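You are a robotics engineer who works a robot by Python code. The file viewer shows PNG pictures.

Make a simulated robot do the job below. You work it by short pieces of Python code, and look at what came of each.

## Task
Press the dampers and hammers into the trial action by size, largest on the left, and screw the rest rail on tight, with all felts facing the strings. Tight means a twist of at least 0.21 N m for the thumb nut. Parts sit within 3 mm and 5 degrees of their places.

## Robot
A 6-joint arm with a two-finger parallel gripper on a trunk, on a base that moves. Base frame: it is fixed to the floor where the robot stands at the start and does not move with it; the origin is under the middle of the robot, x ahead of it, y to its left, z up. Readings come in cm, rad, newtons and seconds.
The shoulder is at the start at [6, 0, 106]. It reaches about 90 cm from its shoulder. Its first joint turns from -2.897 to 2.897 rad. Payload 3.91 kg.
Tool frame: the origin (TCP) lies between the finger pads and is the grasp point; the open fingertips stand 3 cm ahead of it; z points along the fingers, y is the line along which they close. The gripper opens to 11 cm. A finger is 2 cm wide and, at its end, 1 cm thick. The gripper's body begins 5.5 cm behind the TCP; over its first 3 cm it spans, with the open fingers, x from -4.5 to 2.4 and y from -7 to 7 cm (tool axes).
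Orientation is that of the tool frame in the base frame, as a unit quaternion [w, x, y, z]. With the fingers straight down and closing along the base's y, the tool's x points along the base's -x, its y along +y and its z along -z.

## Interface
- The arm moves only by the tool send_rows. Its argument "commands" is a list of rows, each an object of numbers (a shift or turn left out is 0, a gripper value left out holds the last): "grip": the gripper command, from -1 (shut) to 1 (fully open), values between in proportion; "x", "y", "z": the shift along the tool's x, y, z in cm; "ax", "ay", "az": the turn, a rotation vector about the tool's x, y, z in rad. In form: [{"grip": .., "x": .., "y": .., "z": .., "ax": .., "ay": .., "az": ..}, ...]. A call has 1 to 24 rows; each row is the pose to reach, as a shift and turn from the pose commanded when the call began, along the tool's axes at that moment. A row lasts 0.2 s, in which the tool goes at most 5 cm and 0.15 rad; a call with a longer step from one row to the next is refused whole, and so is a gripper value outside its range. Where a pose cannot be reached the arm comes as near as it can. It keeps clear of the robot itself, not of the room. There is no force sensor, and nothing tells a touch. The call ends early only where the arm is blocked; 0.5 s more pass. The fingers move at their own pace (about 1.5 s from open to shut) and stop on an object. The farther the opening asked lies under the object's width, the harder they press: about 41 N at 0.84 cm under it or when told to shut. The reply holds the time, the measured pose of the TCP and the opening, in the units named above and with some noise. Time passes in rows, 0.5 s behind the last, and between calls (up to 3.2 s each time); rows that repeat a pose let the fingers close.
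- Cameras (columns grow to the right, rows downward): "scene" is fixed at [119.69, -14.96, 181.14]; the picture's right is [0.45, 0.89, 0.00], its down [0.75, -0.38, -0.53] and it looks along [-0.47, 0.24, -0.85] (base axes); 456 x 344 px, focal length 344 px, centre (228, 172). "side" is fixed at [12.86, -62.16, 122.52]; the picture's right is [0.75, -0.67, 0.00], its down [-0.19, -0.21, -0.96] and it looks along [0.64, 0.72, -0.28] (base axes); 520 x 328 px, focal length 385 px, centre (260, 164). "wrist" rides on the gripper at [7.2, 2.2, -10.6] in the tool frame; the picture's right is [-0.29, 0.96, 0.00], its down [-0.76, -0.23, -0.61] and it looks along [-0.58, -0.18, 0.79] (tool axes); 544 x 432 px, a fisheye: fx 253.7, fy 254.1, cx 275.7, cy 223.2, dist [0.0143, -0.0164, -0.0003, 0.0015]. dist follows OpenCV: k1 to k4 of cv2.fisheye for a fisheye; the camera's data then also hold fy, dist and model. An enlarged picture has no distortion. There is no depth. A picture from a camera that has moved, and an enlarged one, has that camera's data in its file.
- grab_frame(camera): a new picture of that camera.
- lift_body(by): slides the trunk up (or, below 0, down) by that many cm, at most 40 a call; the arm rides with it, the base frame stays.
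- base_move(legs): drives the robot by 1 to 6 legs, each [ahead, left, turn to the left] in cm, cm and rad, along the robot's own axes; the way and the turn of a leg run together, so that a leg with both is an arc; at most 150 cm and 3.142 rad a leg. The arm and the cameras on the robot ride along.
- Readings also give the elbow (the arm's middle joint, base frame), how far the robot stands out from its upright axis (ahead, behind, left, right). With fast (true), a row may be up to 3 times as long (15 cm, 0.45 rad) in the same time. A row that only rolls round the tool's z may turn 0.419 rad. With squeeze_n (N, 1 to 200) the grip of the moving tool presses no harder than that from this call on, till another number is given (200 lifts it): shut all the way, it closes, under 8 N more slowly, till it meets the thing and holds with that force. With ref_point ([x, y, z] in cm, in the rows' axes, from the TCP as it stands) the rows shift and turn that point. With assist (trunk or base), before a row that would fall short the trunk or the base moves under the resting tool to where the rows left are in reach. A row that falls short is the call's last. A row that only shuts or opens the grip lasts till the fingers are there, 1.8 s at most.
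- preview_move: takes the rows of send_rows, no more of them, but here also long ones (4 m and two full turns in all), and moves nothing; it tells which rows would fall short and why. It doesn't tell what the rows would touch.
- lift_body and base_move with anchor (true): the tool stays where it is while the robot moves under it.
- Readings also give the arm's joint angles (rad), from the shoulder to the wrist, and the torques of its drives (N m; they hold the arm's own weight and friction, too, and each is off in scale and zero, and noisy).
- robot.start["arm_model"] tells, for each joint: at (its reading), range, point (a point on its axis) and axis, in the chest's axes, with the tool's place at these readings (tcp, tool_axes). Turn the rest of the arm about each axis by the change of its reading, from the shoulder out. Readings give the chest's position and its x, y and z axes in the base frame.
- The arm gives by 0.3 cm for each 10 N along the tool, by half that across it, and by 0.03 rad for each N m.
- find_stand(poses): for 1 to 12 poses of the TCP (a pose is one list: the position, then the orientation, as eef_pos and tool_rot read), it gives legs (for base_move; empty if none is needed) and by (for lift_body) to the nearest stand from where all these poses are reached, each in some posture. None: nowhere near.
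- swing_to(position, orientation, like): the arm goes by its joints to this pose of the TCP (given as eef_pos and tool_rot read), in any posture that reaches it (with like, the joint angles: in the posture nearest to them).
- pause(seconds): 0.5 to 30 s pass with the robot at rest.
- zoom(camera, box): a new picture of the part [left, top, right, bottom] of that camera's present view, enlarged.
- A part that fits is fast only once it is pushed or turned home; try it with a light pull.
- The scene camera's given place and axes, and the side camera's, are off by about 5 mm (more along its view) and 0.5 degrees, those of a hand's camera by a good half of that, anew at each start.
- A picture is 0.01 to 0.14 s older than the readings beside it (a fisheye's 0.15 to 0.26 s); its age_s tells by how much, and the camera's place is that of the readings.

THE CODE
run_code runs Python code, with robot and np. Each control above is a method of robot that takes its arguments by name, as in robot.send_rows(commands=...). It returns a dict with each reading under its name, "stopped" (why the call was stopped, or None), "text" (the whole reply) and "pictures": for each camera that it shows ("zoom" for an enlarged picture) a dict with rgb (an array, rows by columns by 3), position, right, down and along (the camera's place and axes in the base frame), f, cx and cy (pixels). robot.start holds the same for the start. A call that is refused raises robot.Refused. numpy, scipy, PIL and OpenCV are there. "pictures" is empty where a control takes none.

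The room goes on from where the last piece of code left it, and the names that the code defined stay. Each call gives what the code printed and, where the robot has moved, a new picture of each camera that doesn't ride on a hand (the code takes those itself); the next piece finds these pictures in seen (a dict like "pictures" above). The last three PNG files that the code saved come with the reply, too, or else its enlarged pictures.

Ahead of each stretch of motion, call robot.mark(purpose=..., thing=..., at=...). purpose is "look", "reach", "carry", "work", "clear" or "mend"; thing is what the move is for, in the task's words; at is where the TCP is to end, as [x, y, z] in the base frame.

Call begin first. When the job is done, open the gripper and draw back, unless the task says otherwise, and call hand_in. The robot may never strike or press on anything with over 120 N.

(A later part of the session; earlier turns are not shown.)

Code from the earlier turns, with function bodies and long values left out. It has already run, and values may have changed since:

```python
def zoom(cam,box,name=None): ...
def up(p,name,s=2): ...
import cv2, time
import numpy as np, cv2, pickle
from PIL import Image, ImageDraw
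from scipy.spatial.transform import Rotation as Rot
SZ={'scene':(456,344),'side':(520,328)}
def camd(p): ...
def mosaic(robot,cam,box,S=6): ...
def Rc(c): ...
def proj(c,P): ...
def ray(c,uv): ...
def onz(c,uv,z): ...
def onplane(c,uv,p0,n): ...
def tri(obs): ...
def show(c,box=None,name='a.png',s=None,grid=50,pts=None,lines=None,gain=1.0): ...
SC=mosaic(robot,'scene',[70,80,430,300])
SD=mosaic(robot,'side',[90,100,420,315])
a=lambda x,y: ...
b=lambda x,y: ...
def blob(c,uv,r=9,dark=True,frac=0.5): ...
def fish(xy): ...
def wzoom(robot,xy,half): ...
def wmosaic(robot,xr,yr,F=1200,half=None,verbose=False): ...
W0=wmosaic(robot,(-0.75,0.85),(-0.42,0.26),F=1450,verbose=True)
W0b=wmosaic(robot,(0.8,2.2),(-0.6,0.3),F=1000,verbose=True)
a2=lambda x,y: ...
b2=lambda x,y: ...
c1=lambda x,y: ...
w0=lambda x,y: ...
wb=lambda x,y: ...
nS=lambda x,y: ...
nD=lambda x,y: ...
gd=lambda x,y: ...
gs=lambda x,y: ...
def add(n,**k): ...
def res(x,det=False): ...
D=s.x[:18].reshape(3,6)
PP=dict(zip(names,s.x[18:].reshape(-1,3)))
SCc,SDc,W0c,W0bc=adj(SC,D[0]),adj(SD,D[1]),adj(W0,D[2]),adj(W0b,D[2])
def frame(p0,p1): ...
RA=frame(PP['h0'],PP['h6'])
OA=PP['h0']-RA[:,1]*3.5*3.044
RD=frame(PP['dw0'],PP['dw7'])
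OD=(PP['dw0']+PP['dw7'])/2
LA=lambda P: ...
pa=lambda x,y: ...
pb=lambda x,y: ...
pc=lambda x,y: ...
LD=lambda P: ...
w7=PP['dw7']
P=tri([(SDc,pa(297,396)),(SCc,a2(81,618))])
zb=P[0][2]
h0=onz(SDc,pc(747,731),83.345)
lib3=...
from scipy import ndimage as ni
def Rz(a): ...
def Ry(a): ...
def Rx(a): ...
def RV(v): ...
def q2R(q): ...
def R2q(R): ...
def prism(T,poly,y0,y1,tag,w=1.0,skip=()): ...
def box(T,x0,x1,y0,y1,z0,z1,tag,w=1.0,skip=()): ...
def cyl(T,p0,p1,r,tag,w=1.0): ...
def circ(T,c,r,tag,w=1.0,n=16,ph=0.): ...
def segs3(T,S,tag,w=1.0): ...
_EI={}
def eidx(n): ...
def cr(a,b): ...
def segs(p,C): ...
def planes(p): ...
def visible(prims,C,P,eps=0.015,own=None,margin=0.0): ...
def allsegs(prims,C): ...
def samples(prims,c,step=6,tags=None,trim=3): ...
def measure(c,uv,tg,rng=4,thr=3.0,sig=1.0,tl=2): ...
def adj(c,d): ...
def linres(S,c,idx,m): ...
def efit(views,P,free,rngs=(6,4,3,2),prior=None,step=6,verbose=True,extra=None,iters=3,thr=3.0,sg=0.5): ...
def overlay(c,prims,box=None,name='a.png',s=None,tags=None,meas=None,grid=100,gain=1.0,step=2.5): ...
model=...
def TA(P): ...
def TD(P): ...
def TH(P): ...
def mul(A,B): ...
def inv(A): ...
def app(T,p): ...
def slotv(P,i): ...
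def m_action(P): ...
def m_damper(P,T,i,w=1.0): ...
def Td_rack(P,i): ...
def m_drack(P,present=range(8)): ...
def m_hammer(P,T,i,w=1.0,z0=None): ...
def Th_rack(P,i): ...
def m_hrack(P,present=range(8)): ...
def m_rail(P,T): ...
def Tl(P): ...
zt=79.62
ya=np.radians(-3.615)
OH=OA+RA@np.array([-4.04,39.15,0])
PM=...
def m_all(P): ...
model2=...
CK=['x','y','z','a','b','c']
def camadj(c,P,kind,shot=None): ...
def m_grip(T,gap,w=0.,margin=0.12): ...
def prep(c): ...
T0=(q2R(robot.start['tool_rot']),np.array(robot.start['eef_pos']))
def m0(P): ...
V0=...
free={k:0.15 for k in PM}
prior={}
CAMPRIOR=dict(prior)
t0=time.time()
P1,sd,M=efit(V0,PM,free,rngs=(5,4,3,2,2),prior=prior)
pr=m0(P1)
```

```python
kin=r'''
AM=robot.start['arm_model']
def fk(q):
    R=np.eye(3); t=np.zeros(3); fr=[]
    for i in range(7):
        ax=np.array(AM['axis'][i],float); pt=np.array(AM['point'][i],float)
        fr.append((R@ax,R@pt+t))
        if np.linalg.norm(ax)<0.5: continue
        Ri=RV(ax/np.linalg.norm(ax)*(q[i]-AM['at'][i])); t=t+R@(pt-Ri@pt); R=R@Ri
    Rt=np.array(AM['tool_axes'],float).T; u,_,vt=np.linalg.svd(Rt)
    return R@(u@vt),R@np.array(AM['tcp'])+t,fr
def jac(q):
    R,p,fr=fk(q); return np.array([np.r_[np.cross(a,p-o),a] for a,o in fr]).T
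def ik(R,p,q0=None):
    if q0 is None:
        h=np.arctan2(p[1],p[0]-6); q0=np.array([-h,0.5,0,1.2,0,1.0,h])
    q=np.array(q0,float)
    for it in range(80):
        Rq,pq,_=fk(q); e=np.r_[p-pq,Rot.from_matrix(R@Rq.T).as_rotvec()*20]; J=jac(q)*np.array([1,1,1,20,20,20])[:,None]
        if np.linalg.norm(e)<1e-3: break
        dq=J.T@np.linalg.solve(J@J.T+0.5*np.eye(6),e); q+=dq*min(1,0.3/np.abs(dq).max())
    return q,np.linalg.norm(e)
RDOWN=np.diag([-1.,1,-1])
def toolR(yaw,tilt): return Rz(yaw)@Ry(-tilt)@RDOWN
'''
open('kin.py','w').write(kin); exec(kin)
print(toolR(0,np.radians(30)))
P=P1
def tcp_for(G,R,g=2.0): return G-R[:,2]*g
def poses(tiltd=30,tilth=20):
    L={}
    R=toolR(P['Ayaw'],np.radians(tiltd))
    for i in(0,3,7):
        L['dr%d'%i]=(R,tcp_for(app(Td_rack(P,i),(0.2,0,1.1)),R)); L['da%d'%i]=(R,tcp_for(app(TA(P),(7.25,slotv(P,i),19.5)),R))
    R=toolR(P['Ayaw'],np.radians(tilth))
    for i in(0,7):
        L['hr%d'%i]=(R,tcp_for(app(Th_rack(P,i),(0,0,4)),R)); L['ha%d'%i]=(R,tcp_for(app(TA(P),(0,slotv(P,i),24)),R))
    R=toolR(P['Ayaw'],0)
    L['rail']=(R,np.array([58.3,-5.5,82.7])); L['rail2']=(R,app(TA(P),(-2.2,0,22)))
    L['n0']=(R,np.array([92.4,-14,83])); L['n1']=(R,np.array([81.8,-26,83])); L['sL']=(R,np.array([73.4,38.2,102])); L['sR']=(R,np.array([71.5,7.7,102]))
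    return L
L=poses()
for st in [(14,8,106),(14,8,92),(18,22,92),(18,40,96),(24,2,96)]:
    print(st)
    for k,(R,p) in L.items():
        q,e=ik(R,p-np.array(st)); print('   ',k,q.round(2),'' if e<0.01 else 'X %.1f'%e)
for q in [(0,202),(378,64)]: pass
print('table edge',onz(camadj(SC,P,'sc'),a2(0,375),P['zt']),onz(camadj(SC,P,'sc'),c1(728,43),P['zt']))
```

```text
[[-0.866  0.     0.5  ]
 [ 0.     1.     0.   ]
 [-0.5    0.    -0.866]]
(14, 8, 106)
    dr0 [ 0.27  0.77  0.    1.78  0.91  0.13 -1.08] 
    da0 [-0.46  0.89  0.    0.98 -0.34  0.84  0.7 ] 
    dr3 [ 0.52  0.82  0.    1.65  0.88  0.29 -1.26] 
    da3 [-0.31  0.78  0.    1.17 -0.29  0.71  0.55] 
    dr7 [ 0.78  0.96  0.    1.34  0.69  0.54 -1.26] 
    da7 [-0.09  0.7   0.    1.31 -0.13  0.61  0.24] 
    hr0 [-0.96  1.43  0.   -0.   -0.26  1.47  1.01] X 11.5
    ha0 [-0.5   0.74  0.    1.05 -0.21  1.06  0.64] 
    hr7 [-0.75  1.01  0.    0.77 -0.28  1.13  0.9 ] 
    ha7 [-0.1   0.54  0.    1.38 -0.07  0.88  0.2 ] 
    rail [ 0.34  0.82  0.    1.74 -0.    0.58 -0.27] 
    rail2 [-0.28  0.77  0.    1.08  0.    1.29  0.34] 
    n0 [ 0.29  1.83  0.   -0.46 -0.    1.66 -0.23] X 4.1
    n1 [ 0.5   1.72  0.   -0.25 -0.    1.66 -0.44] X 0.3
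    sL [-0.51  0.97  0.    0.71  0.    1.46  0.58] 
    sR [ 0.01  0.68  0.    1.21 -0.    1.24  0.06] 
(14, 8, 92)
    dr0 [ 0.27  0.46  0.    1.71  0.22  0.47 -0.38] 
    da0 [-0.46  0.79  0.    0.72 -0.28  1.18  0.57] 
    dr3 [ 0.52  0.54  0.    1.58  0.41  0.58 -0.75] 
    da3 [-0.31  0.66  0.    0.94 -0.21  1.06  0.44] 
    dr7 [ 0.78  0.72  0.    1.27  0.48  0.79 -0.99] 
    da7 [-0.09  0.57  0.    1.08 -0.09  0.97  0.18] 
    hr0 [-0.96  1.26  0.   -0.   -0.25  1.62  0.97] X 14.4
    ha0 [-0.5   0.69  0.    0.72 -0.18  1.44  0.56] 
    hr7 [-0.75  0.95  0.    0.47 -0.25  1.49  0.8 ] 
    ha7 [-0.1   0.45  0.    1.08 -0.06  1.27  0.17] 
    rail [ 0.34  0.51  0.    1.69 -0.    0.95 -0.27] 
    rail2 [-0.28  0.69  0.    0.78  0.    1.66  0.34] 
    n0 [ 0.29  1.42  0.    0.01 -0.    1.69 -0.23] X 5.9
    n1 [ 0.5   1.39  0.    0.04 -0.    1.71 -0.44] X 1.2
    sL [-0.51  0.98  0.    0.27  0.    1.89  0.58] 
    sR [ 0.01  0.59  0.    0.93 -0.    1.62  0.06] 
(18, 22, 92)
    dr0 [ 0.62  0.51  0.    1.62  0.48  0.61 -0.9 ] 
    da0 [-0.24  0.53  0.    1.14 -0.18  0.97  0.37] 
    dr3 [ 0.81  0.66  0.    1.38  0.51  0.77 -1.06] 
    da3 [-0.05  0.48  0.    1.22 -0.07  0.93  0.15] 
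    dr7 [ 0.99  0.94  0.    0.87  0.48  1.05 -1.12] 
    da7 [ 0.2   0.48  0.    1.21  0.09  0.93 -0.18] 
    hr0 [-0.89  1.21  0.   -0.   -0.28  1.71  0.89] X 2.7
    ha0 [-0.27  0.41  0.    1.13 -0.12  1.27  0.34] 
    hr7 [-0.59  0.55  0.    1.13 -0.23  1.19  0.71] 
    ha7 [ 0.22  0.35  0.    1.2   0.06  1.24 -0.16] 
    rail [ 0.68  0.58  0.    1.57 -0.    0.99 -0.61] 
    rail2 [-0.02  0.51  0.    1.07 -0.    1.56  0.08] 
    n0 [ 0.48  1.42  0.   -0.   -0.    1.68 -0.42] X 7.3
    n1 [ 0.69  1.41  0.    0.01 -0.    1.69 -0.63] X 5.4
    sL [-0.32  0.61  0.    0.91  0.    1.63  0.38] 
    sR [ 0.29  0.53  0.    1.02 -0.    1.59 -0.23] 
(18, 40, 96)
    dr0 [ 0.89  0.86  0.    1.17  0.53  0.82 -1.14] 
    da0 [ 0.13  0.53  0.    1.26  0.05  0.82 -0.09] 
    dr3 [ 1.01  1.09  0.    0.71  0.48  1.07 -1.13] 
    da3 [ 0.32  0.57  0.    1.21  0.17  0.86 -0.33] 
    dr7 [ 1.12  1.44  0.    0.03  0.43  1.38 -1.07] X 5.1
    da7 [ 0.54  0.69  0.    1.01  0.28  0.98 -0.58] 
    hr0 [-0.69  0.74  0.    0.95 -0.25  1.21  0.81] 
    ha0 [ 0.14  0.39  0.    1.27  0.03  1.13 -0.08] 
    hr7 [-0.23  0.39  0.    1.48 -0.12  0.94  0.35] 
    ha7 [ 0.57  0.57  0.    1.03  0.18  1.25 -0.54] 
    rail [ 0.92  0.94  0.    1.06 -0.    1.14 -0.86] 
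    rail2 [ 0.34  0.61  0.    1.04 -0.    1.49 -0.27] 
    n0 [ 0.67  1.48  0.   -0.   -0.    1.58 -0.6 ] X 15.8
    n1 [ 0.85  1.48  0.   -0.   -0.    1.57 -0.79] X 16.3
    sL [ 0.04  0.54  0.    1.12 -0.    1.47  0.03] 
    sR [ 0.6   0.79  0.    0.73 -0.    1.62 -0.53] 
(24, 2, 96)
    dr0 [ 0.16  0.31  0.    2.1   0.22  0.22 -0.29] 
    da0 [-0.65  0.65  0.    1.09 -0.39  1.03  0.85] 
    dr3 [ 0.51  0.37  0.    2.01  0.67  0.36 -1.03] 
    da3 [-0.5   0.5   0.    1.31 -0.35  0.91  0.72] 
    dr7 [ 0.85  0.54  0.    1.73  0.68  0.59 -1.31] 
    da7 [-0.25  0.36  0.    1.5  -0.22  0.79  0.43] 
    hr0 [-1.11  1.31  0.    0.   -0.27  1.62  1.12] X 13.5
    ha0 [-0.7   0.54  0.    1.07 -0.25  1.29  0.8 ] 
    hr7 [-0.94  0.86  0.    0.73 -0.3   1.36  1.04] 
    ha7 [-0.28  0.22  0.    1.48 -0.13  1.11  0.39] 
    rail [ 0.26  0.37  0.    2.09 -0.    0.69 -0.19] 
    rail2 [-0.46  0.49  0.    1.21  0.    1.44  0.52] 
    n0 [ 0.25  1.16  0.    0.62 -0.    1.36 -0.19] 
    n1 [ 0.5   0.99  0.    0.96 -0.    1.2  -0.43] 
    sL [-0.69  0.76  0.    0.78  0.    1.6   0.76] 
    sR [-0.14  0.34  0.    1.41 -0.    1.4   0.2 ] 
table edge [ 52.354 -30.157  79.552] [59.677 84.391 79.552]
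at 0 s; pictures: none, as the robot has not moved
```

```python
L=poses(30,25)
for st in [(21,27,106),(21,27,96)]:
    print(st)
    for k,(R,p) in L.items():
        q,e=ik(R,p-np.array(st)); print('   ',k,q.round(2),'' if e<0.01 else 'X %.1f'%e)
r=robot.find_stand(poses=[[float(v) for v in L[k][1]]+R2q(L[k][0]) for k in('dr0','dr7','da0','da7','hr0','hr7','ha0','ha7','rail')]); print(r['text'])
print([m for m in dir(robot) if not m.startswith('_')])
```

```text
(21, 27, 106)
    dr0 [ 0.76  0.82  0.    1.66  0.95  0.4  -1.53] 
    da0 [-0.15  0.58  0.    1.52 -0.21  0.54  0.36] 
    dr3 [ 0.93  0.95  0.    1.37  0.74  0.6  -1.43] 
    da3 [ 0.06  0.56  0.    1.55 -0.01  0.5   0.01] 
    dr7 [ 1.08  1.22  0.    0.79  0.56  0.93 -1.31] 
    da7 [ 0.33  0.59  0.    1.5   0.25  0.56 -0.44] 
    hr0 [-0.91  1.01  0.    0.78 -0.4   1.12  1.1 ] 
    ha0 [-0.18  0.37  0.    1.64 -0.16  0.71  0.34] 
    hr7 [-0.56  0.56  0.    1.61 -0.42  0.66  0.91] 
    ha7 [ 0.36  0.39  0.    1.62  0.19  0.72 -0.41] 
    rail [ 0.8   0.89  0.    1.57 -0.    0.68 -0.74] 
    rail2 [ 0.09  0.55  0.    1.45 -0.    1.15 -0.03] 
    n0 [ 0.56  1.55  0.    0.12 -0.    1.32 -0.5 ] X 5.1
    n1 [ 0.77  1.72  0.   -0.24 -0.    1.62 -0.71] X 5.7
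    sL [-0.24  0.59  0.    1.37 -0.    1.18  0.3 ] 
    sR [ 0.41  0.61  0.    1.34 -0.    1.2  -0.35] 
(21, 27, 96)
    dr0 [ 0.76  0.6   0.    1.63  0.62  0.58 -1.16] 
    da0 [-0.15  0.45  0.    1.38 -0.15  0.8   0.29] 
    dr3 [ 0.93  0.77  0.    1.34  0.58  0.77 -1.23] 
    da3 [ 0.06  0.43  0.    1.41 -0.01  0.78  0.01] 
    dr7 [ 1.08  1.07  0.    0.75  0.5   1.08 -1.2 ] 
    da7 [ 0.33  0.47  0.    1.36  0.18  0.82 -0.35] 
    hr0 [-0.91  0.95  0.    0.61 -0.37  1.34  1.01] 
    ha0 [-0.18  0.27  0.    1.45 -0.12  1.    0.29] 
    hr7 [-0.56  0.41  0.    1.47 -0.32  0.92  0.78] 
    ha7 [ 0.36  0.29  0.    1.43  0.15  1.01 -0.35] 
    rail [ 0.8   0.68  0.    1.56 -0.    0.91 -0.74] 
    rail2 [ 0.09  0.45  0.    1.28 -0.    1.42 -0.03] 
    n0 [ 0.56  1.46  0.    0.04 -0.    1.61 -0.5 ] X 6.7
    n1 [ 0.77  1.45  0.    0.04 -0.    1.61 -0.7 ] X 5.8
    sL [-0.24  0.5   0.    1.19  0.    1.45  0.3 ] 
    sR [ 0.41  0.52  0.    1.16 -0.    1.46 -0.35] 
legs: [[30.0, 22.5, 0.0]]
by: 0.0
['Refused', 'start']
at 0 s; pictures: scene, side
```

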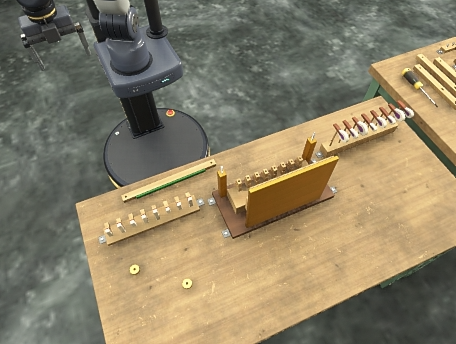

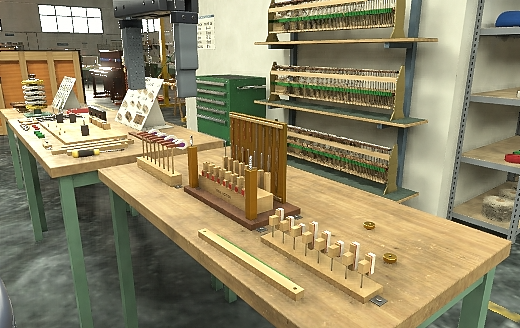

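```python
mot=r'''
LOG=[]
ST={}
def upd(r,reset=False):
    ST['r']=r; ST['Tm']=(q2R(r['tool_rot']),np.array(r['eef_pos'],float)); ST['gap']=r['finger_gap']
    if reset or 'Tc' not in ST: ST['Tc']=ST['Tm']
    LOG.append({k:v for k,v in r.items() if k not in('pictures','text')}|{'Tc':ST['Tc']})
    return r
def rep():
    r=ST['r']; Tm,Tc=ST['Tm'],ST['Tc']
    print('t',r['t'],'pos',Tm[1],'m-c',Tm[1]-Tc[1],'rot m-c',Rot.from_matrix(Tm[0]@Tc[0].T).as_rotvec().round(4),'gap',r['finger_gap'],'stopped',r['stopped'])
    print('   q',r['joint angles'],'tau',r['joint torques'],'chest',r['chest position'])
def fl(v): return [round(float(x),2) for x in v]
def gcmd(gap): return float(np.clip(gap/5.5-1,-1,1))
def rows_of(path):
    Rc_,pc=ST['Tc']; rows=[]
    for R,p,g in path:
        d=Rc_.T@(p-pc); a=Rot.from_matrix(Rc_.T@R).as_rotvec()
        row=dict(x=float(d[0]),y=float(d[1]),z=float(d[2]),ax=float(a[0]),ay=float(a[1]),az=float(a[2]))
        if g is not None: row['grip']=gcmd(g)
        rows.append(row)
    return rows
def send(path,quiet=False,**k):
    for i in range(0,len(path),24):
        part=path[i:i+24]
        r=robot.send_rows(commands=rows_of(part),**k); ST['Tc']=(part[-1][0],np.array(part[-1][1],float)); upd(r)
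        if r['stopped']: print('STOPPED',r['text']); break
    if not quiet: rep()
    return r
def curve(pts,rad):
    """polyline with rounded corners -> dense points"""
    pts=[np.array(p,float) for p in pts]; out=[pts[0]]
    if np.isscalar(rad): rad=[rad]*len(pts)
    def line(b):
        a=out[-1]; n=max(1,int(np.linalg.norm(b-a)/0.05))
        out.extend(a+(b-a)*t for t in np.linspace(0,1,n+1)[1:])
    for i in range(1,len(pts)-1):
        a,b,c=pts[i-1],pts[i],pts[i+1]; la,lc=np.linalg.norm(a-b),np.linalg.norm(c-b)
        ra=min(rad[i-1],la*(0.5 if i>1 else 1)); rc=min(rad[i-1],lc*(0.5 if i<len(pts)-2 else 1))
        p0=b+(a-b)/la*ra; p1=b+(c-b)/lc*rc; line(p0)
        out.extend((1-t)**2*p0+2*t*(1-t)*b+t*t*p1 for t in np.linspace(0,1,60)[1:])
    line(pts[-1]); return np.array(out)
def plan(way,R1=None,rad=3.,vmax=4.5,acc=1.0,v0=0.5,v1=0.3,gap=None,gap_at=0.,rot=(0.,1.),ref=np.zeros(3),slow=None,T0=None,wmax=0.13):
    """way: points for the tool's ref point (tool axes); speeds in cm a row. slow: list of (s0,s1,v), s<0 counts from the end"""
    R0,p0=T0 or ST['Tc']; R1=R0 if R1 is None else R1
    C=curve([p0+R0@ref]+list(way),rad); ds=np.linalg.norm(np.diff(C,axis=0),axis=1); k=np.r_[True,ds>1e-9]; C=C[k]; ds=ds[k[1:]]
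    s=np.r_[0,np.cumsum(ds)]; L=s[-1]; w=Rot.from_matrix(R1@R0.T).as_rotvec()
    u=np.clip((s/L-rot[0])/(rot[1]-rot[0]),0,1); u=u*u*(3-2*u)
    v=np.full(len(s),vmax); du=np.abs(np.gradient(u,s))*np.linalg.norm(w); v=np.minimum(v,wmax/np.maximum(du,1e-9))
    v=np.minimum(v,4.8/(1+du*np.linalg.norm(ref)))
    if len(C)>2:
        tg=np.diff(C,axis=0)/ds[:,None]; kap=np.linalg.norm(np.diff(tg,axis=0),axis=1)/((ds[1:]+ds[:-1])/2); v[1:-1]=np.minimum(v[1:-1],np.sqrt(1.3*acc/np.maximum(kap,1e-6)))
    for a,b,vv in slow or []:
        a=a+L if a<0 else a; b=b+L if b<=0 else b; v[(s>=a)&(s<=b)]=np.minimum(v[(s>=a)&(s<=b)],vv)
    v[0]=min(v[0],v0); v[-1]=min(v[-1],v1)
    for i in range(1,len(s)): v[i]=min(v[i],np.sqrt(v[i-1]**2+2*acc*ds[i-1]))
    for i in range(len(s)-2,-1,-1): v[i]=min(v[i],np.sqrt(v[i+1]**2+2*acc*ds[i]))
    t=np.r_[0,np.cumsum(ds/((v[1:]+v[:-1])/2))]; n=max(1,int(np.ceil(t[-1]))); path=[]
    for tt in np.arange(1,n+1)/n*t[-1]:
        si=np.interp(tt,t,s); R=RV(w*np.interp(si,s,u))@R0; p=np.array([np.interp(si,s,C[:,j]) for j in range(3)])
        path.append((R,p-R@ref,gap if (gap is not None and si>=gap_at) else None))
    return path
SH={}
def toolfromcam(c):
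    R=Rc(c)@RCAM.T; return R,c['position']-R@PCAM
def wshot(name,xr=(-0.7,0.85),yr=(-0.75,0.3),F=1000):
    c=prep(wmosaic(robot,xr,yr,F)); c['Tm']=ST['Tm']; c['gap']=ST['gap']; c['name']=name; SH[name]=c; return c
'''
open('mot.py','w').write(mot); exec(mot)
RCAM=T0[0].T@Rc(W0); PCAM=T0[0].T@(W0['position']-T0[1]); print(RCAM,PCAM)
Rg=toolR(P['Ayaw'],np.radians(30)); G3=tcp_for(app(Td_rack(P,3),(0.2,0,1.1)),Rg)
robot.mark(purpose='reach',thing='largest damper',at=fl(G3))
r=upd(robot.base_move(legs=[[21,27,0]]),True); print(r['text'])
c=wshot('s1',(-1.0,1.5),(-0.6,0.3),F=1000); show(c,None,'a.png',grid=200)
r=upd(robot.lift_body(by=-10),True); print(r['text'])
c=wshot('s2',(-1.3,1.6),(-0.6,0.3),F=900); show(c,None,'b.png',grid=200)
for n in('s1','s2'):
    c=SH[n]; print(c['Tm'][0].T@Rc(c),c['Tm'][0].T@(c['position']-c['Tm'][1]))
```

```text
[[-0.291 -0.76  -0.581]
 [ 0.957 -0.231 -0.176]
 [-0.    -0.607  0.795]] [  7.13   2.14 -10.68]
t: 2.1
eef_pos: [55.24, 7.7, 121.2]
tool_rot: [-0.001, -0.004, 1.0, -0.001]
finger_gap: 11.02
joint angles: [0.62, 0.108, 0.0, 1.398, -0.002, 1.634, -0.62]
joint torques: [0.51, -8.53, 0.13, -7.61, -0.17, 0.09, 0.03]
elbow: [27.45, 26.94, 142.72]
trunk travel left (down, up): [-50.0, 9.0]
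robot x, y, heading: [20.82, 27.71, 0.009]
stands out: [39.8, 29.6, 29.6, 29.6]
chest position: [20.82, 27.77, 105.99]
chest axes: [[1.0, 0.0075, -0.0012], [-0.0075, 1.0, -0.0015], [0.0012, 0.0015, 1.0]]
t: 3.9
eef_pos: [55.08, 7.71, 111.17]
tool_rot: [0.0, -0.004, 1.0, 0.0]
finger_gap: 11.02
joint angles: [0.62, 0.108, 0.0, 1.4, 0.0, 1.634, -0.62]
joint torques: [-0.31, -8.42, 0.06, -7.08, -0.14, 0.03, 0.0]
elbow: [27.74, 27.11, 132.52]
trunk travel left (down, up): [-40.0, 19.0]
robot x, y, heading: [20.81, 27.7, 0.009]
stands out: [39.6, 29.6, 29.6, 29.6]
chest position: [20.75, 27.56, 96.12]
chest axes: [[1.0, 0.0075, -0.0002], [-0.0075, 1.0, -0.0001], [0.0002, 0.0001, 1.0]]
[[-0.29  -0.759 -0.583]
 [ 0.957 -0.231 -0.176]
 [-0.001 -0.609  0.793]] [  7.123   2.266 -10.6  ]
[[-0.291 -0.76  -0.581]
 [ 0.957 -0.232 -0.176]
 [-0.001 -0.607  0.794]] [  7.184   2.088 -10.63 ]
at 4 s; pictures: scene, side, a.png, b.png
```

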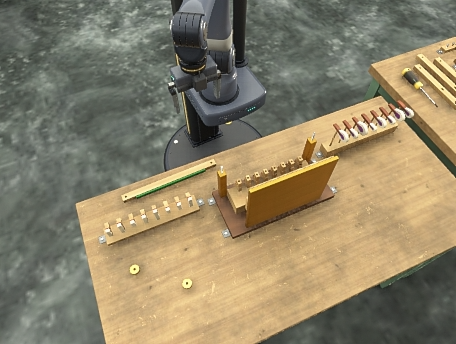

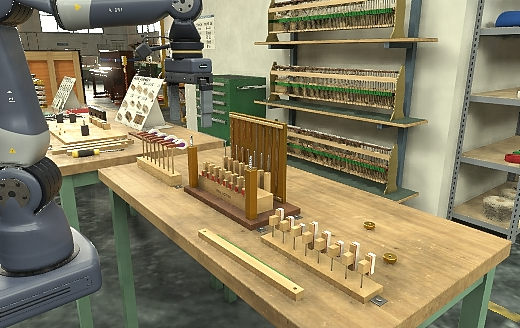

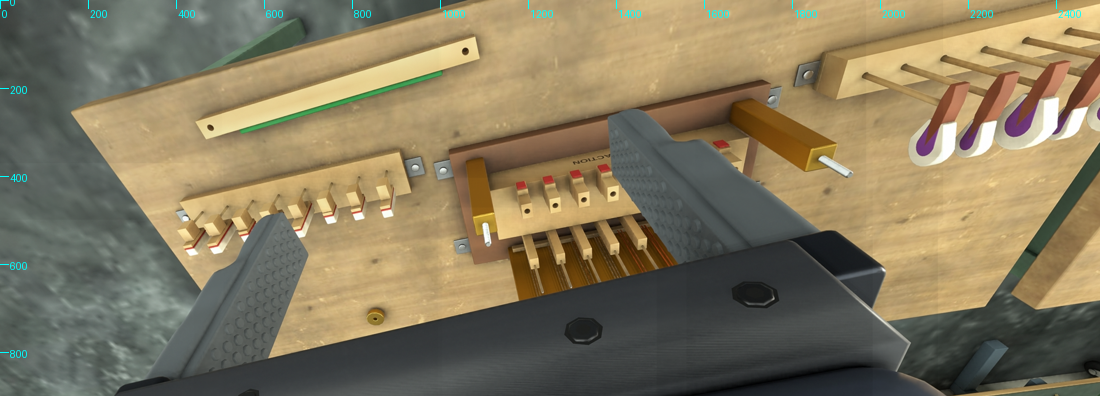

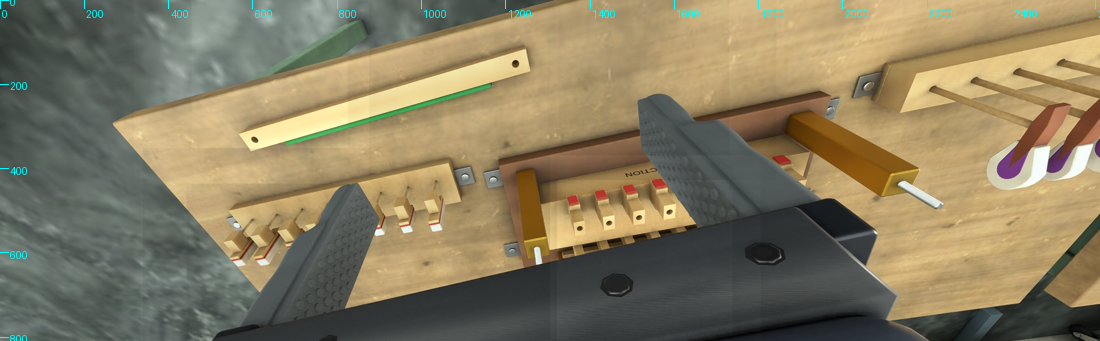

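```python
W0['Tm']=W0b['Tm']=T0; W0['gap']=W0b['gap']=11.02; SH['s0']=W0; SH['s0b']=W0b
PCAM=np.array([7.16,2.17,-10.63])
def wview(c,shot,mf,tags=None):
    Tt=toolfromcam(c); g=m_grip(Tt,c['gap'])
    return (lambda P:camadj(c,P,'wr',shot),lambda P:mf(P)+g,tags)
def addshot(P,free,prior,shot,sp=0.05,sr=0.001):
    for j,k in enumerate(CK): P.setdefault(shot+k,0.); free[shot+k]=sp if j<3 else sr; prior[shot+k]=0.
P=dict(P1); fr=dict(free); prr=dict(CAMPRIOR)
for s_ in('s0','s1','s2'): addshot(P,fr,prr,s_)
VF=[(lambda P:camadj(SC,P,'sc'),m_all,None),(lambda P:camadj(SD,P,'sd'),m_all,None)]
V=VF+[wview(W0,'s0',m_all),wview(W0b,'s0',m_all),wview(SH['s1'],'s1',m_all),wview(SH['s2'],'s2',m_all)]
# first only the new shots' poses
f0={}; 
for s_ in('s1','s2'): addshot(P,f0,{},s_,0.3,0.005)
Q,sd,M=efit(V[4:],P,f0,rngs=(12,8,5,3))
print({k:round(Q[k],4) for k in f0})
P2,sd,M=efit(V,Q,fr,rngs=(3,2,2),prior=prr)
def pp(P,sd,keys): print('; '.join('%s %.4f±%.4f'%(k,P[k],sd[k]) for k in keys if k in sd))
pp(P2,sd,['zt','Ax','Ay','Ayaw','Dx','Dy','Dyaw','Hx','Hy','Hyaw','pitch','wu','dpitch']+list(prr))
overlay(V[5][0](P2),V[5][1](P2),[500,50,2600,800],'a.png')
c=SH['s0']; overlay(camadj(c,P2,'wr'),m_grip(toolfromcam(c),11.02),[1550,50,2100,600],'b.png',gain=1.6)
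overlay(camadj(c,P2,'wr'),m_grip(toolfromcam(c),11.02),[150,450,700,985],'c.png',gain=1.6)
```

```text
rng 12  2232:0.86 1604:1.59
rng 8  2230:0.46 1698:0.47
rng 5  2261:0.46 1627:0.44
rng 3  2243:0.44 1607:0.44
{'s1x': -0.2798, 's1y': -0.07, 's1z': -0.0526, 's1a': 0.0004, 's1b': 0.0002, 's1c': -0.0012, 's2x': 0.1861, 's2y': 0.448, 's2z': -0.0497, 's2a': -0.0009, 's2b': -0.0014, 's2c': -0.0004}
rng 3  2272:0.26 3628:0.36 385:0.23 875:0.29 2242:0.32 1607:0.29
rng 2  2271:0.26 3576:0.32 319:0.20 839:0.26 2229:0.29 1504:0.26
rng 2  2305:0.26 3679:0.33 320:0.21 836:0.25 2239:0.28 1514:0.26
zt 79.6755±0.2086; Ax 74.7982±0.1929; Ay 22.5468±0.1915; Ayaw -0.0652±0.0015; Dx 68.2564±0.1865; Dy -16.0305±0.1857; Dyaw -0.0649±0.0015; Hx 73.3094±0.2149; Hy 61.6358±0.2095; Hyaw -0.0651±0.0015; pitch 3.0322±0.0041; wu 7.0466±0.0109; dpitch 3.6391±0.0049; scx -0.0925±0.2086; scy 0.3559±0.2117; scz -0.4390±0.2054; sca -0.0069±0.0002; scb -0.0051±0.0006; scc 0.0004±0.0015; sdx -0.5162±0.2079; sdy -0.3021±0.2053; sdz 0.4190±0.1960; sda -0.0003±0.0001; sdb 0.0002±0.0005; sdc 0.0025±0.0015; wrx 0.0978±0.1846; wry 0.1228±0.1883; wrz 0.1165±0.1900; wra 0.0040±0.0008; wrb 0.0003±0.0011; wrc 0.0082±0.0013; s0x 0.0049±0.0438; s0y -0.0415±0.0430; s0z 0.0319±0.0327; s0a 0.0003±0.0006; s0b 0.0000±0.0007; s0c 0.0003±0.0006; s1x -0.2127±0.0346; s1y -0.2283±0.0331; s1z -0.0226±0.0304; s1a 0.0006±0.0006; s1b 0.0012±0.0006; s1c -0.0007±0.0006; s2x 0.2152±0.0349; s2y 0.2714±0.0333; s2z -0.0094±0.0316; s2a -0.0005±0.0006; s2b -0.0011±0.0006; s2c 0.0001±0.0006
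at 4 s; pictures: a.png, b.png, c.png
```

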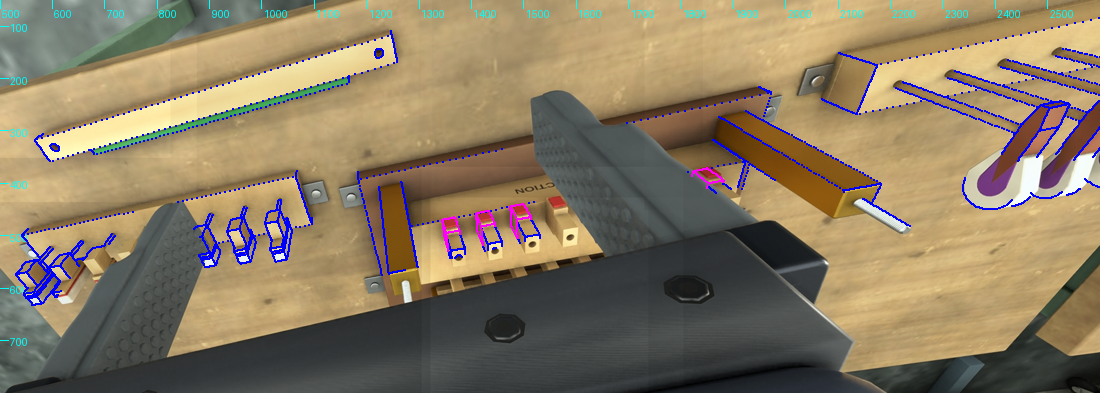

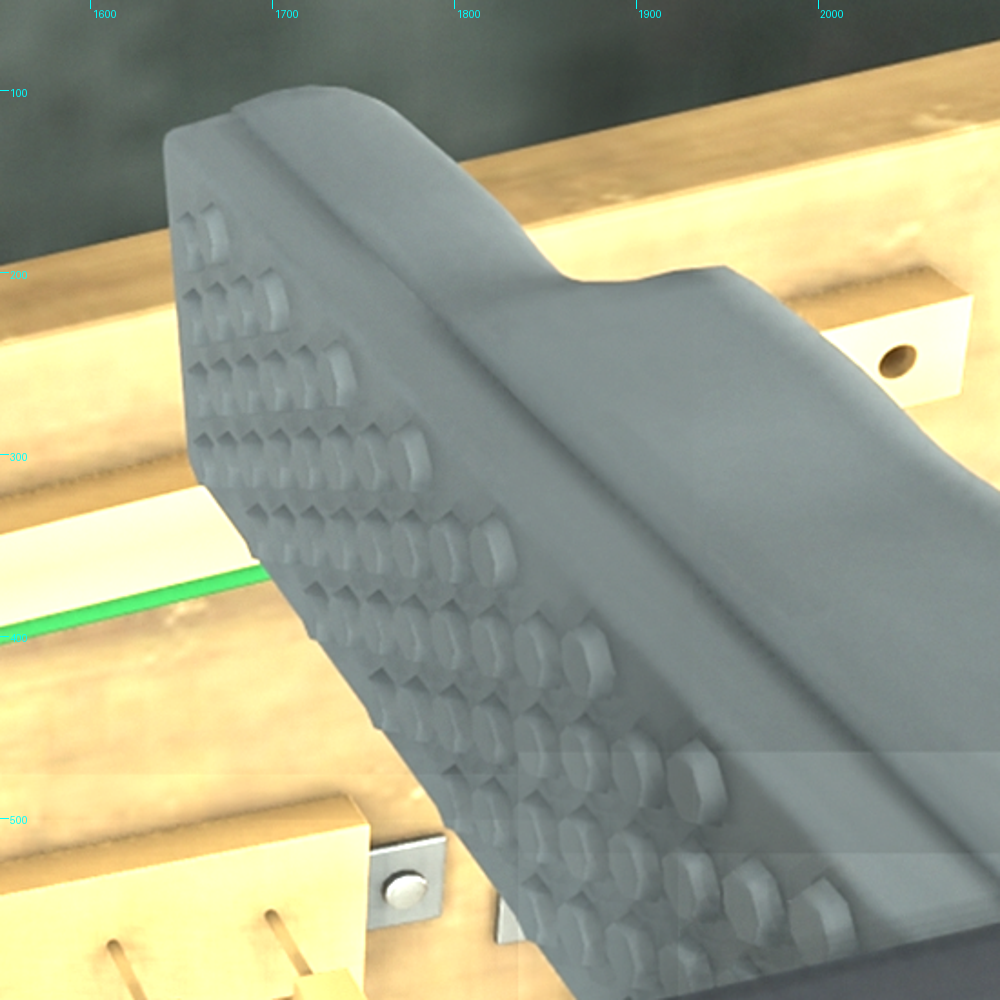

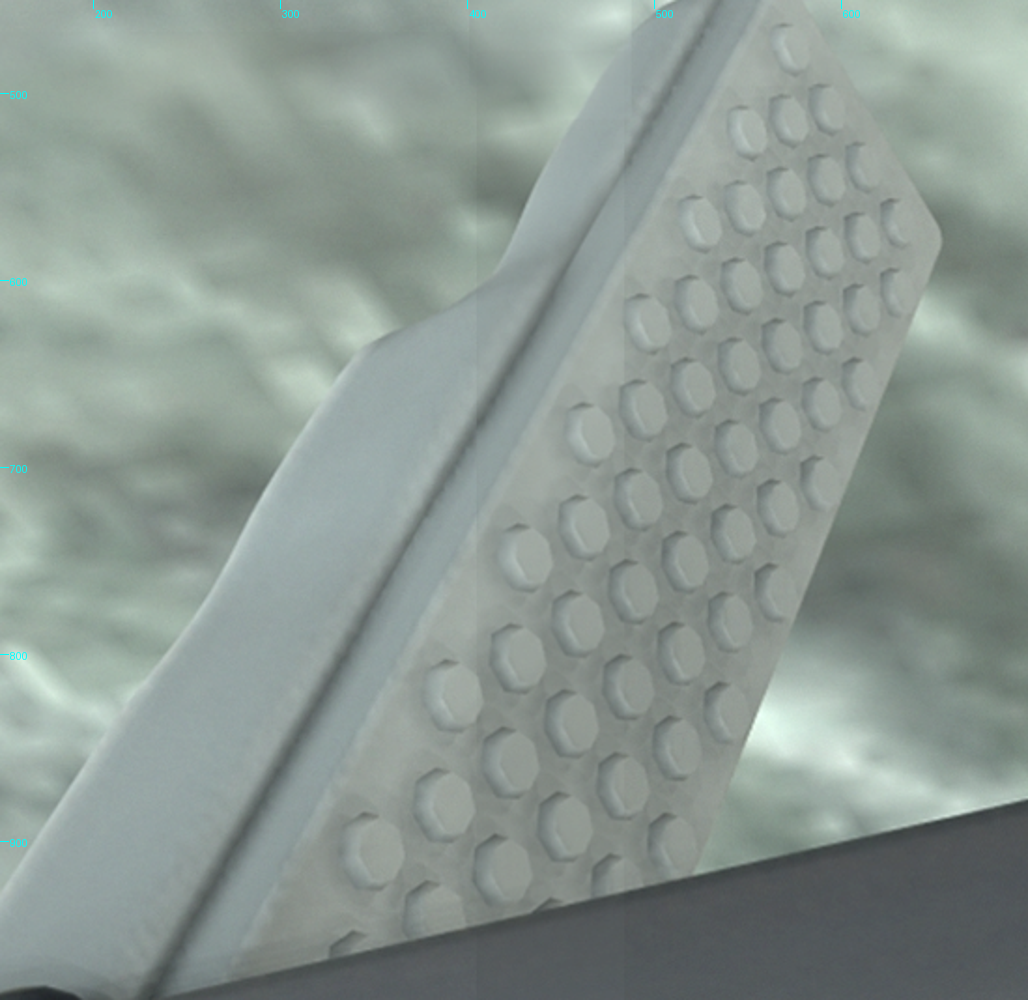

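```python
P=dict(P2)
addshot(P,fr,prr,'s1',1.0,0.01)
for k in 'xyz': fr['sc'+k]=fr['sd'+k]=0.8
for k in free:
    if k[:2] not in('sc','sd','wr') and free[k]==0.15: fr[k]=1.0
for k in list(fr):
    if k[:2] in('hx',) : fr.pop(k)
P3,sd,M=efit(V,P,fr,rngs=(3,2,2,2),prior=prr)
pp(P3,sd,['zt','Ax','Ay','Ayaw','Dx','Dy','Dyaw','Hx','Hy','Hyaw','pitch','wu','dpitch','dv','dh','sv','shr','hr']+list(prr))
for n in('s0','s1','s2'): print(SH[n]['position'],toolfromcam(SH[n])[1],SH[n]['Tm'][1])
```

```text
rng 3  2318:0.27 3736:0.37 322:0.21 848:0.28 2276:0.29 1540:0.28
rng 2  2304:0.26 3697:0.34 316:0.21 834:0.26 2292:0.27 1629:0.27
rng 2  2302:0.26 3685:0.34 318:0.21 833:0.25 2287:0.27 1630:0.27
rng 2  2299:0.26 3685:0.34 318:0.21 833:0.25 2284:0.27 1630:0.27
zt 80.0176±0.3618; Ax 74.3680±0.2214; Ay 22.1996±0.2203; Ayaw -0.0645±0.0017; Dx 67.9108±0.2155; Dy -16.0327±0.2140; Dyaw -0.0642±0.0017; Hx 72.8651±0.2429; Hy 60.9360±0.2463; Hyaw -0.0644±0.0017; pitch 3.0049±0.0056; wu 6.9810±0.0140; dpitch 3.6061±0.0067; dv 0.5922±0.0018; dh 1.9540±0.0053; sv 15.1138±0.0285; shr 0.2683±0.0013; hr 0.2948±0.0017; scx -0.9055±0.2544; scy 0.3649±0.2464; scz -0.9032±0.2471; sca -0.0069±0.0002; scb -0.0051±0.0006; scc 0.0011±0.0017; sdx -0.3265±0.2406; sdy 0.0767±0.2418; sdz 0.4779±0.2269; sda -0.0003±0.0001; sdb 0.0002±0.0005; sdc 0.0031±0.0017; wrx 0.0911±0.2086; wry 0.1724±0.2144; wrz 0.1073±0.2181; wra 0.0034±0.0009; wrb 0.0008±0.0012; wrc 0.0073±0.0015; s0x -0.0003±0.0466; s0y -0.0358±0.0470; s0z -0.0260±0.0383; s0a 0.0006±0.0007; s0b 0.0005±0.0007; s0c -0.0001±0.0007; s1x -0.4566±0.0501; s1y -0.4665±0.0469; s1z -0.0961±0.0391; s1a 0.0009±0.0007; s1b 0.0010±0.0008; s1c -0.0011±0.0007; s2x 0.0100±0.0463; s2y 0.0382±0.0468; s2z 0.0270±0.0383; s2a -0.0002±0.0007; s2b -0.0004±0.0007; s2c -0.0003±0.0007
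[ 27.07 -18.07 131.76] [ 34.23 -20.24 121.13] [ 34.2  -20.21 121.08]
[ 48.12   9.93 131.81] [ 55.298   7.796 121.185] [ 55.24   7.7  121.2 ]
[ 47.88   9.74 121.8 ] [ 55.06    7.625 111.173] [ 55.08   7.71 111.17]
at 4 s; pictures: none, as the robot has not moved
```

```python
P=P3
ST['Tc']=(Rz(0.0078)@RDOWN,np.array([55.07,7.65,111.17]))
TILT=np.radians(30); GD_=np.array([0.2,0,1.1])
def dgrasp(P,i):
    T=Td_rack(P,i); R=toolR(P['Dyaw'],TILT); G=app(mul(TD(P),(np.eye(3),np.array([0,(3.5-i)*P['dpitch'],P['dz']]))),GD_); return R,G-2.0*R[:,2]
R,p=dgrasp(P,3); pre=p-4*R[:,2]
path=plan([pre-5*R[:,2],pre],R,rad=5,gap=2.6,rot=(0,0.85))
print(len(path),[q[1].round(1) for q in path])
print(robot.preview_move(commands=rows_of(path))['text'])
robot.mark(purpose='reach',thing='largest damper',at=fl(p))
r=send(path)
for k in range(3):
    w=robot.grab_frame(camera='wrist'); print(w['text'][:200],toolfromcam(camd(w['pictures']['wrist']))[1],w['pictures']['wrist']['age_s'])
```

```text
11 [array([ 55.3,   6.9, 110.6]), array([ 55.9,   5.4, 109.5]), array([ 56.7,   3.1, 107.8]), array([ 57.8,  -0. , 105.5]), array([ 59. ,  -3.5, 103. ]), array([ 60.3,  -6.9, 100.4]), array([ 61.5, -10.3,  97.9]), array([ 62.8, -12.7,  95.4]), array([ 64. , -13.7,  93.2]), array([ 64.8, -14. ,  91.7]), array([ 65.2, -14.1,  91. ])]
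every row is in reach
t 6.5 pos [ 65.36 -14.    90.92] m-c [ 0.128  0.054 -0.044] rot m-c [0.    0.004 0.002] gap 2.57 stopped None
   q [0.972, 0.689, 0.0, 1.332, 0.545, 0.852, -1.21] tau [-0.55, -19.78, 0.3, -6.45, 0.31, -0.17, 0.03] chest [20.79, 27.56, 95.95]
taken [ 65.281 -14.104  90.751] 0.154
taken [ 65.281 -14.104  90.751] 0.154
taken [ 65.281 -14.104  90.751] 0.154
at 6 s; pictures: scene, side
```

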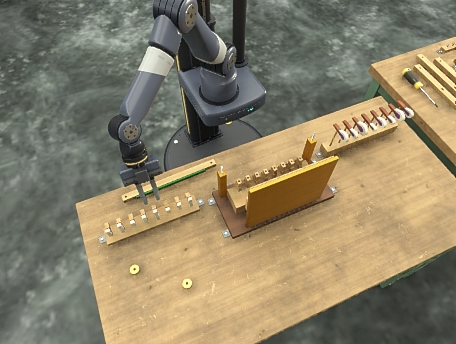

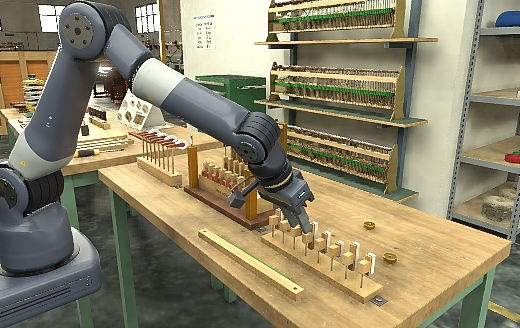

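```python
w=robot.grab_frame(camera='wrist'); print(w.keys(),toolfromcam(camd(w['pictures']['wrist']))[1],w['pictures']['wrist']['age_s'])
c=wshot('s3',(-0.9,1.1),(-0.8,0.3),F=1100); show(c,None,'a.png',grid=200)
def fshot(cam,pt,name=None,nx=1,ny=1):
    base=robot.start['pictures'][cam]; cc=camadj(camd(base),P,'sc' if cam=='scene' else 'sd'); u,v=proj(cc,pt); W,H=SZ[cam]
    w,h=W/6*nx-2*(nx-1),H/6*ny-2*(ny-1); l,t=np.clip(u-w/2,0,W-w),np.clip(v-h/2,0,H-h)
    c=prep(mosaic(robot,cam,[l,t,l+w,t+h])); c['kind']='sc' if cam=='scene' else 'sd'
    if name: SH[name]=c
    return c
c=fshot('side',ST['Tm'][1]+[-2,0,2],'s3d',2,3); show(c,None,'b.png',grid=100)
c=fshot('scene',ST['Tm'][1]+[0,0,-1],'s3c',1,2); show(c,None,'c.png',grid=100)
```

```text
dict_keys(['stopped', 'text', 'taken', 'pictures']) [ 65.281 -14.104  90.751] 0.154
at 6 s; pictures: a.png, b.png, c.png
```

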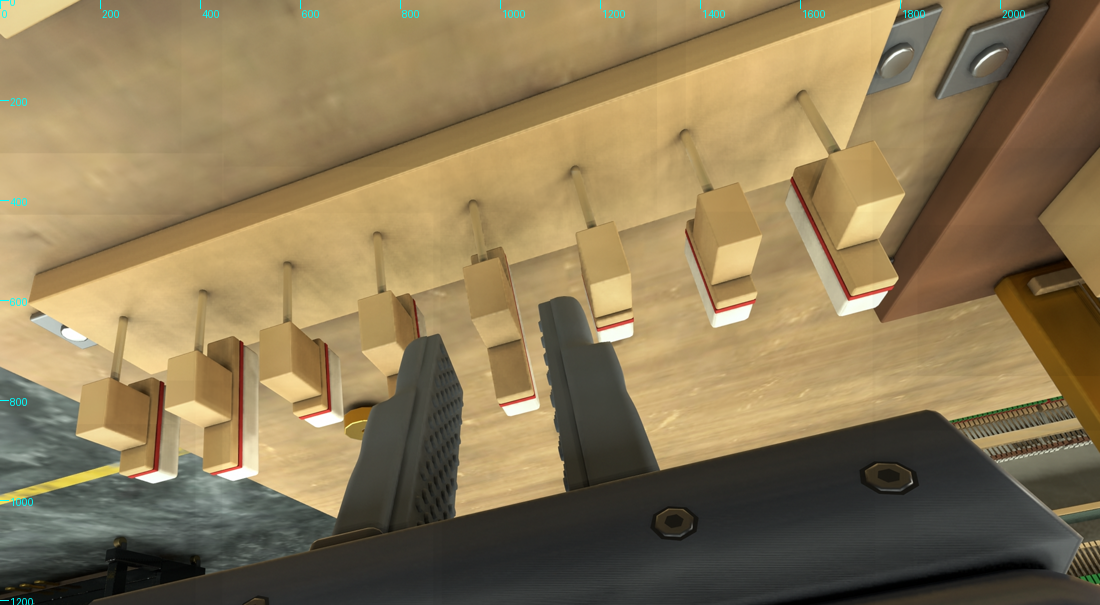

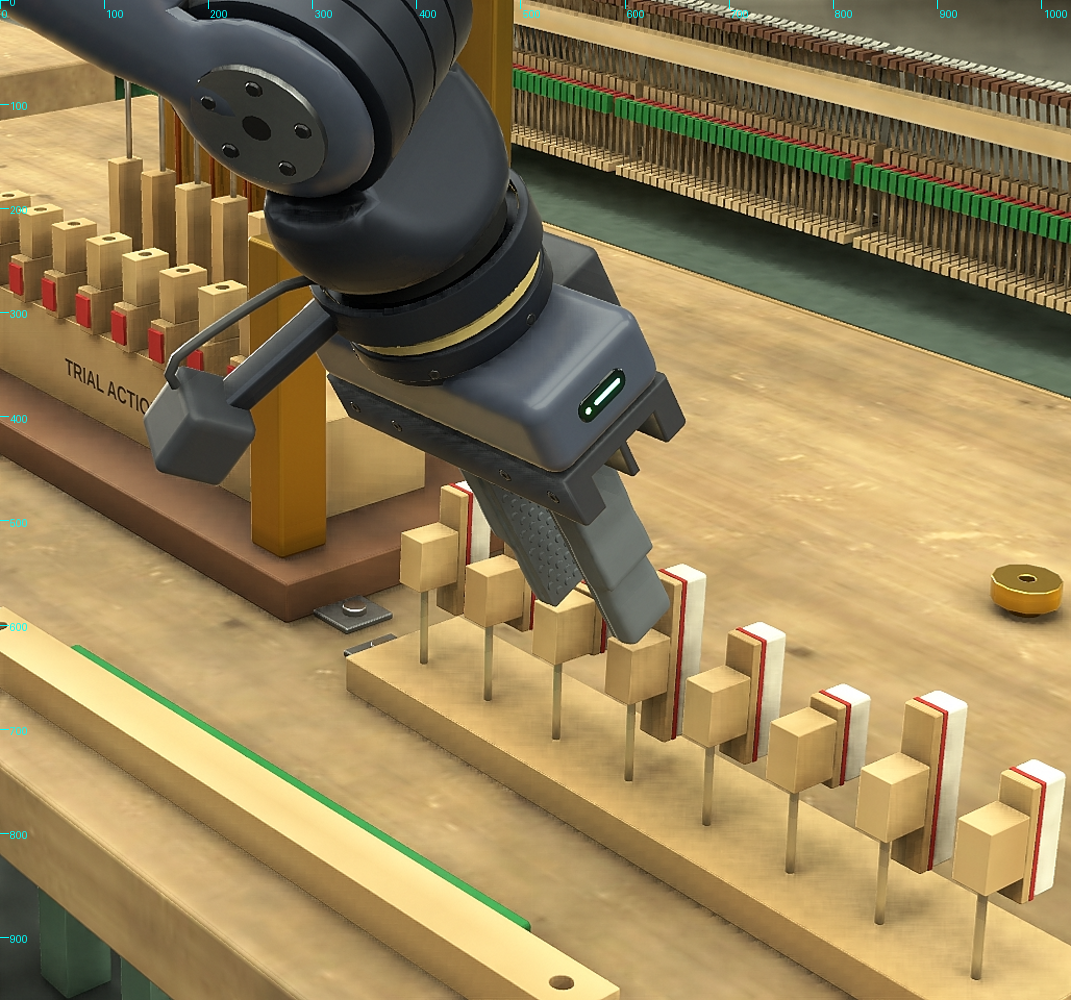

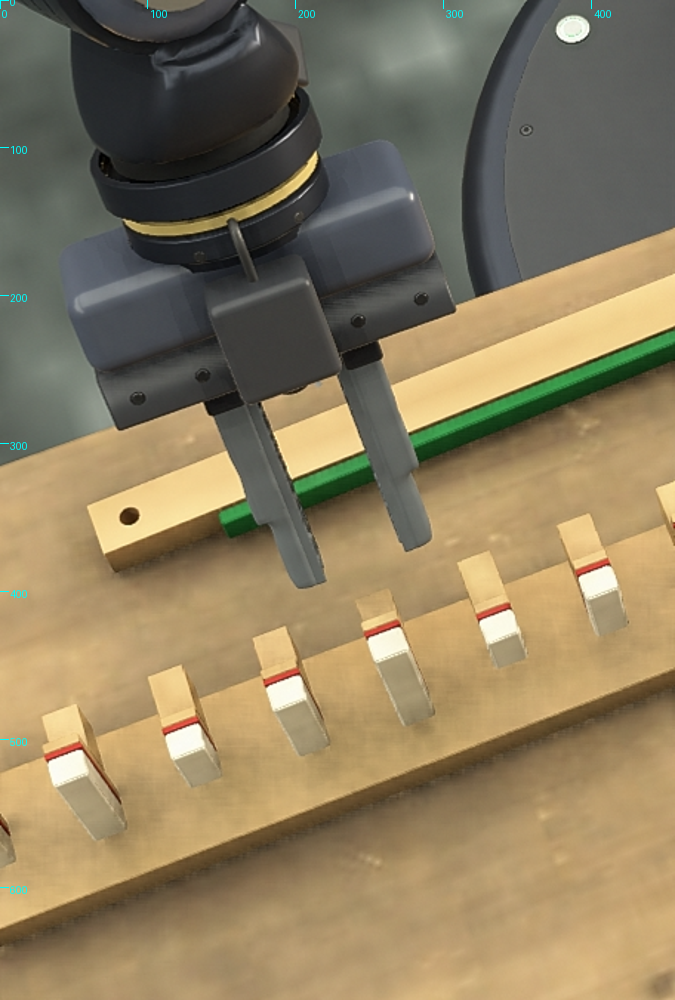

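```python
def m_pads(P,T,gap,w=1.0):
    o=[]
    for s in(1,-1):
        y=s*(gap/2+P['fo']); x=P['fw']; z=P['fz']
        o.append(box(T,-x,x,*sorted((y,y+s*0.25)),-4,z,'pad',w=w,skip=(0,4,8,9)+((5,6,7) if s>0 else (1,2,3))))
    o.append(dict(box(T,-2.2,2.2,-6.5,6.5,-8.5,-5.5,'body',w=0),margin=0.15))
    return o
P=dict(P3,fo=0.04,fw=0.95,fz=3.0)
def padview(c,gapkey):
    Tt=toolfromcam(c)
    return (lambda P:camadj(c,P,'wr'),lambda P:m_pads(P,Tt,P[gapkey]),None)
P['g0']=11.0;P['g3']=2.59
addshot(P,fr,prr,'s3')
f0={}; addshot(P,f0,{},'s3',0.3,0.005)
v3=wview(SH['s3'],'s3',m_all)
Q,sd,M=efit([v3],P,f0,rngs=(16,10,6,3))
print({k:round(Q[k],4) for k in f0})
v=padview(SH['s2'],'g0'); overlay(v[0](Q),v[1](Q),[550,180,1900,800],'a.png',gain=1.5)
v=padview(SH['s3'],'g3'); overlay(v[0](Q),v[1](Q),[650,450,1350,1100],'b.png',gain=1.5)
overlay(v3[0](Q),v3[1](Q),[650,150,1850,900],'c.png')
```

```text
rng 16  2472:1.60
rng 10  2492:1.23
rng 6  2457:1.09
rng 3  2389:0.96
{'s3x': 0.0481, 's3y': -0.0476, 's3z': 0.0794, 's3a': 0.0023, 's3b': -0.003, 's3c': -0.0011}
at 6 s; pictures: a.png, b.png, c.png
```

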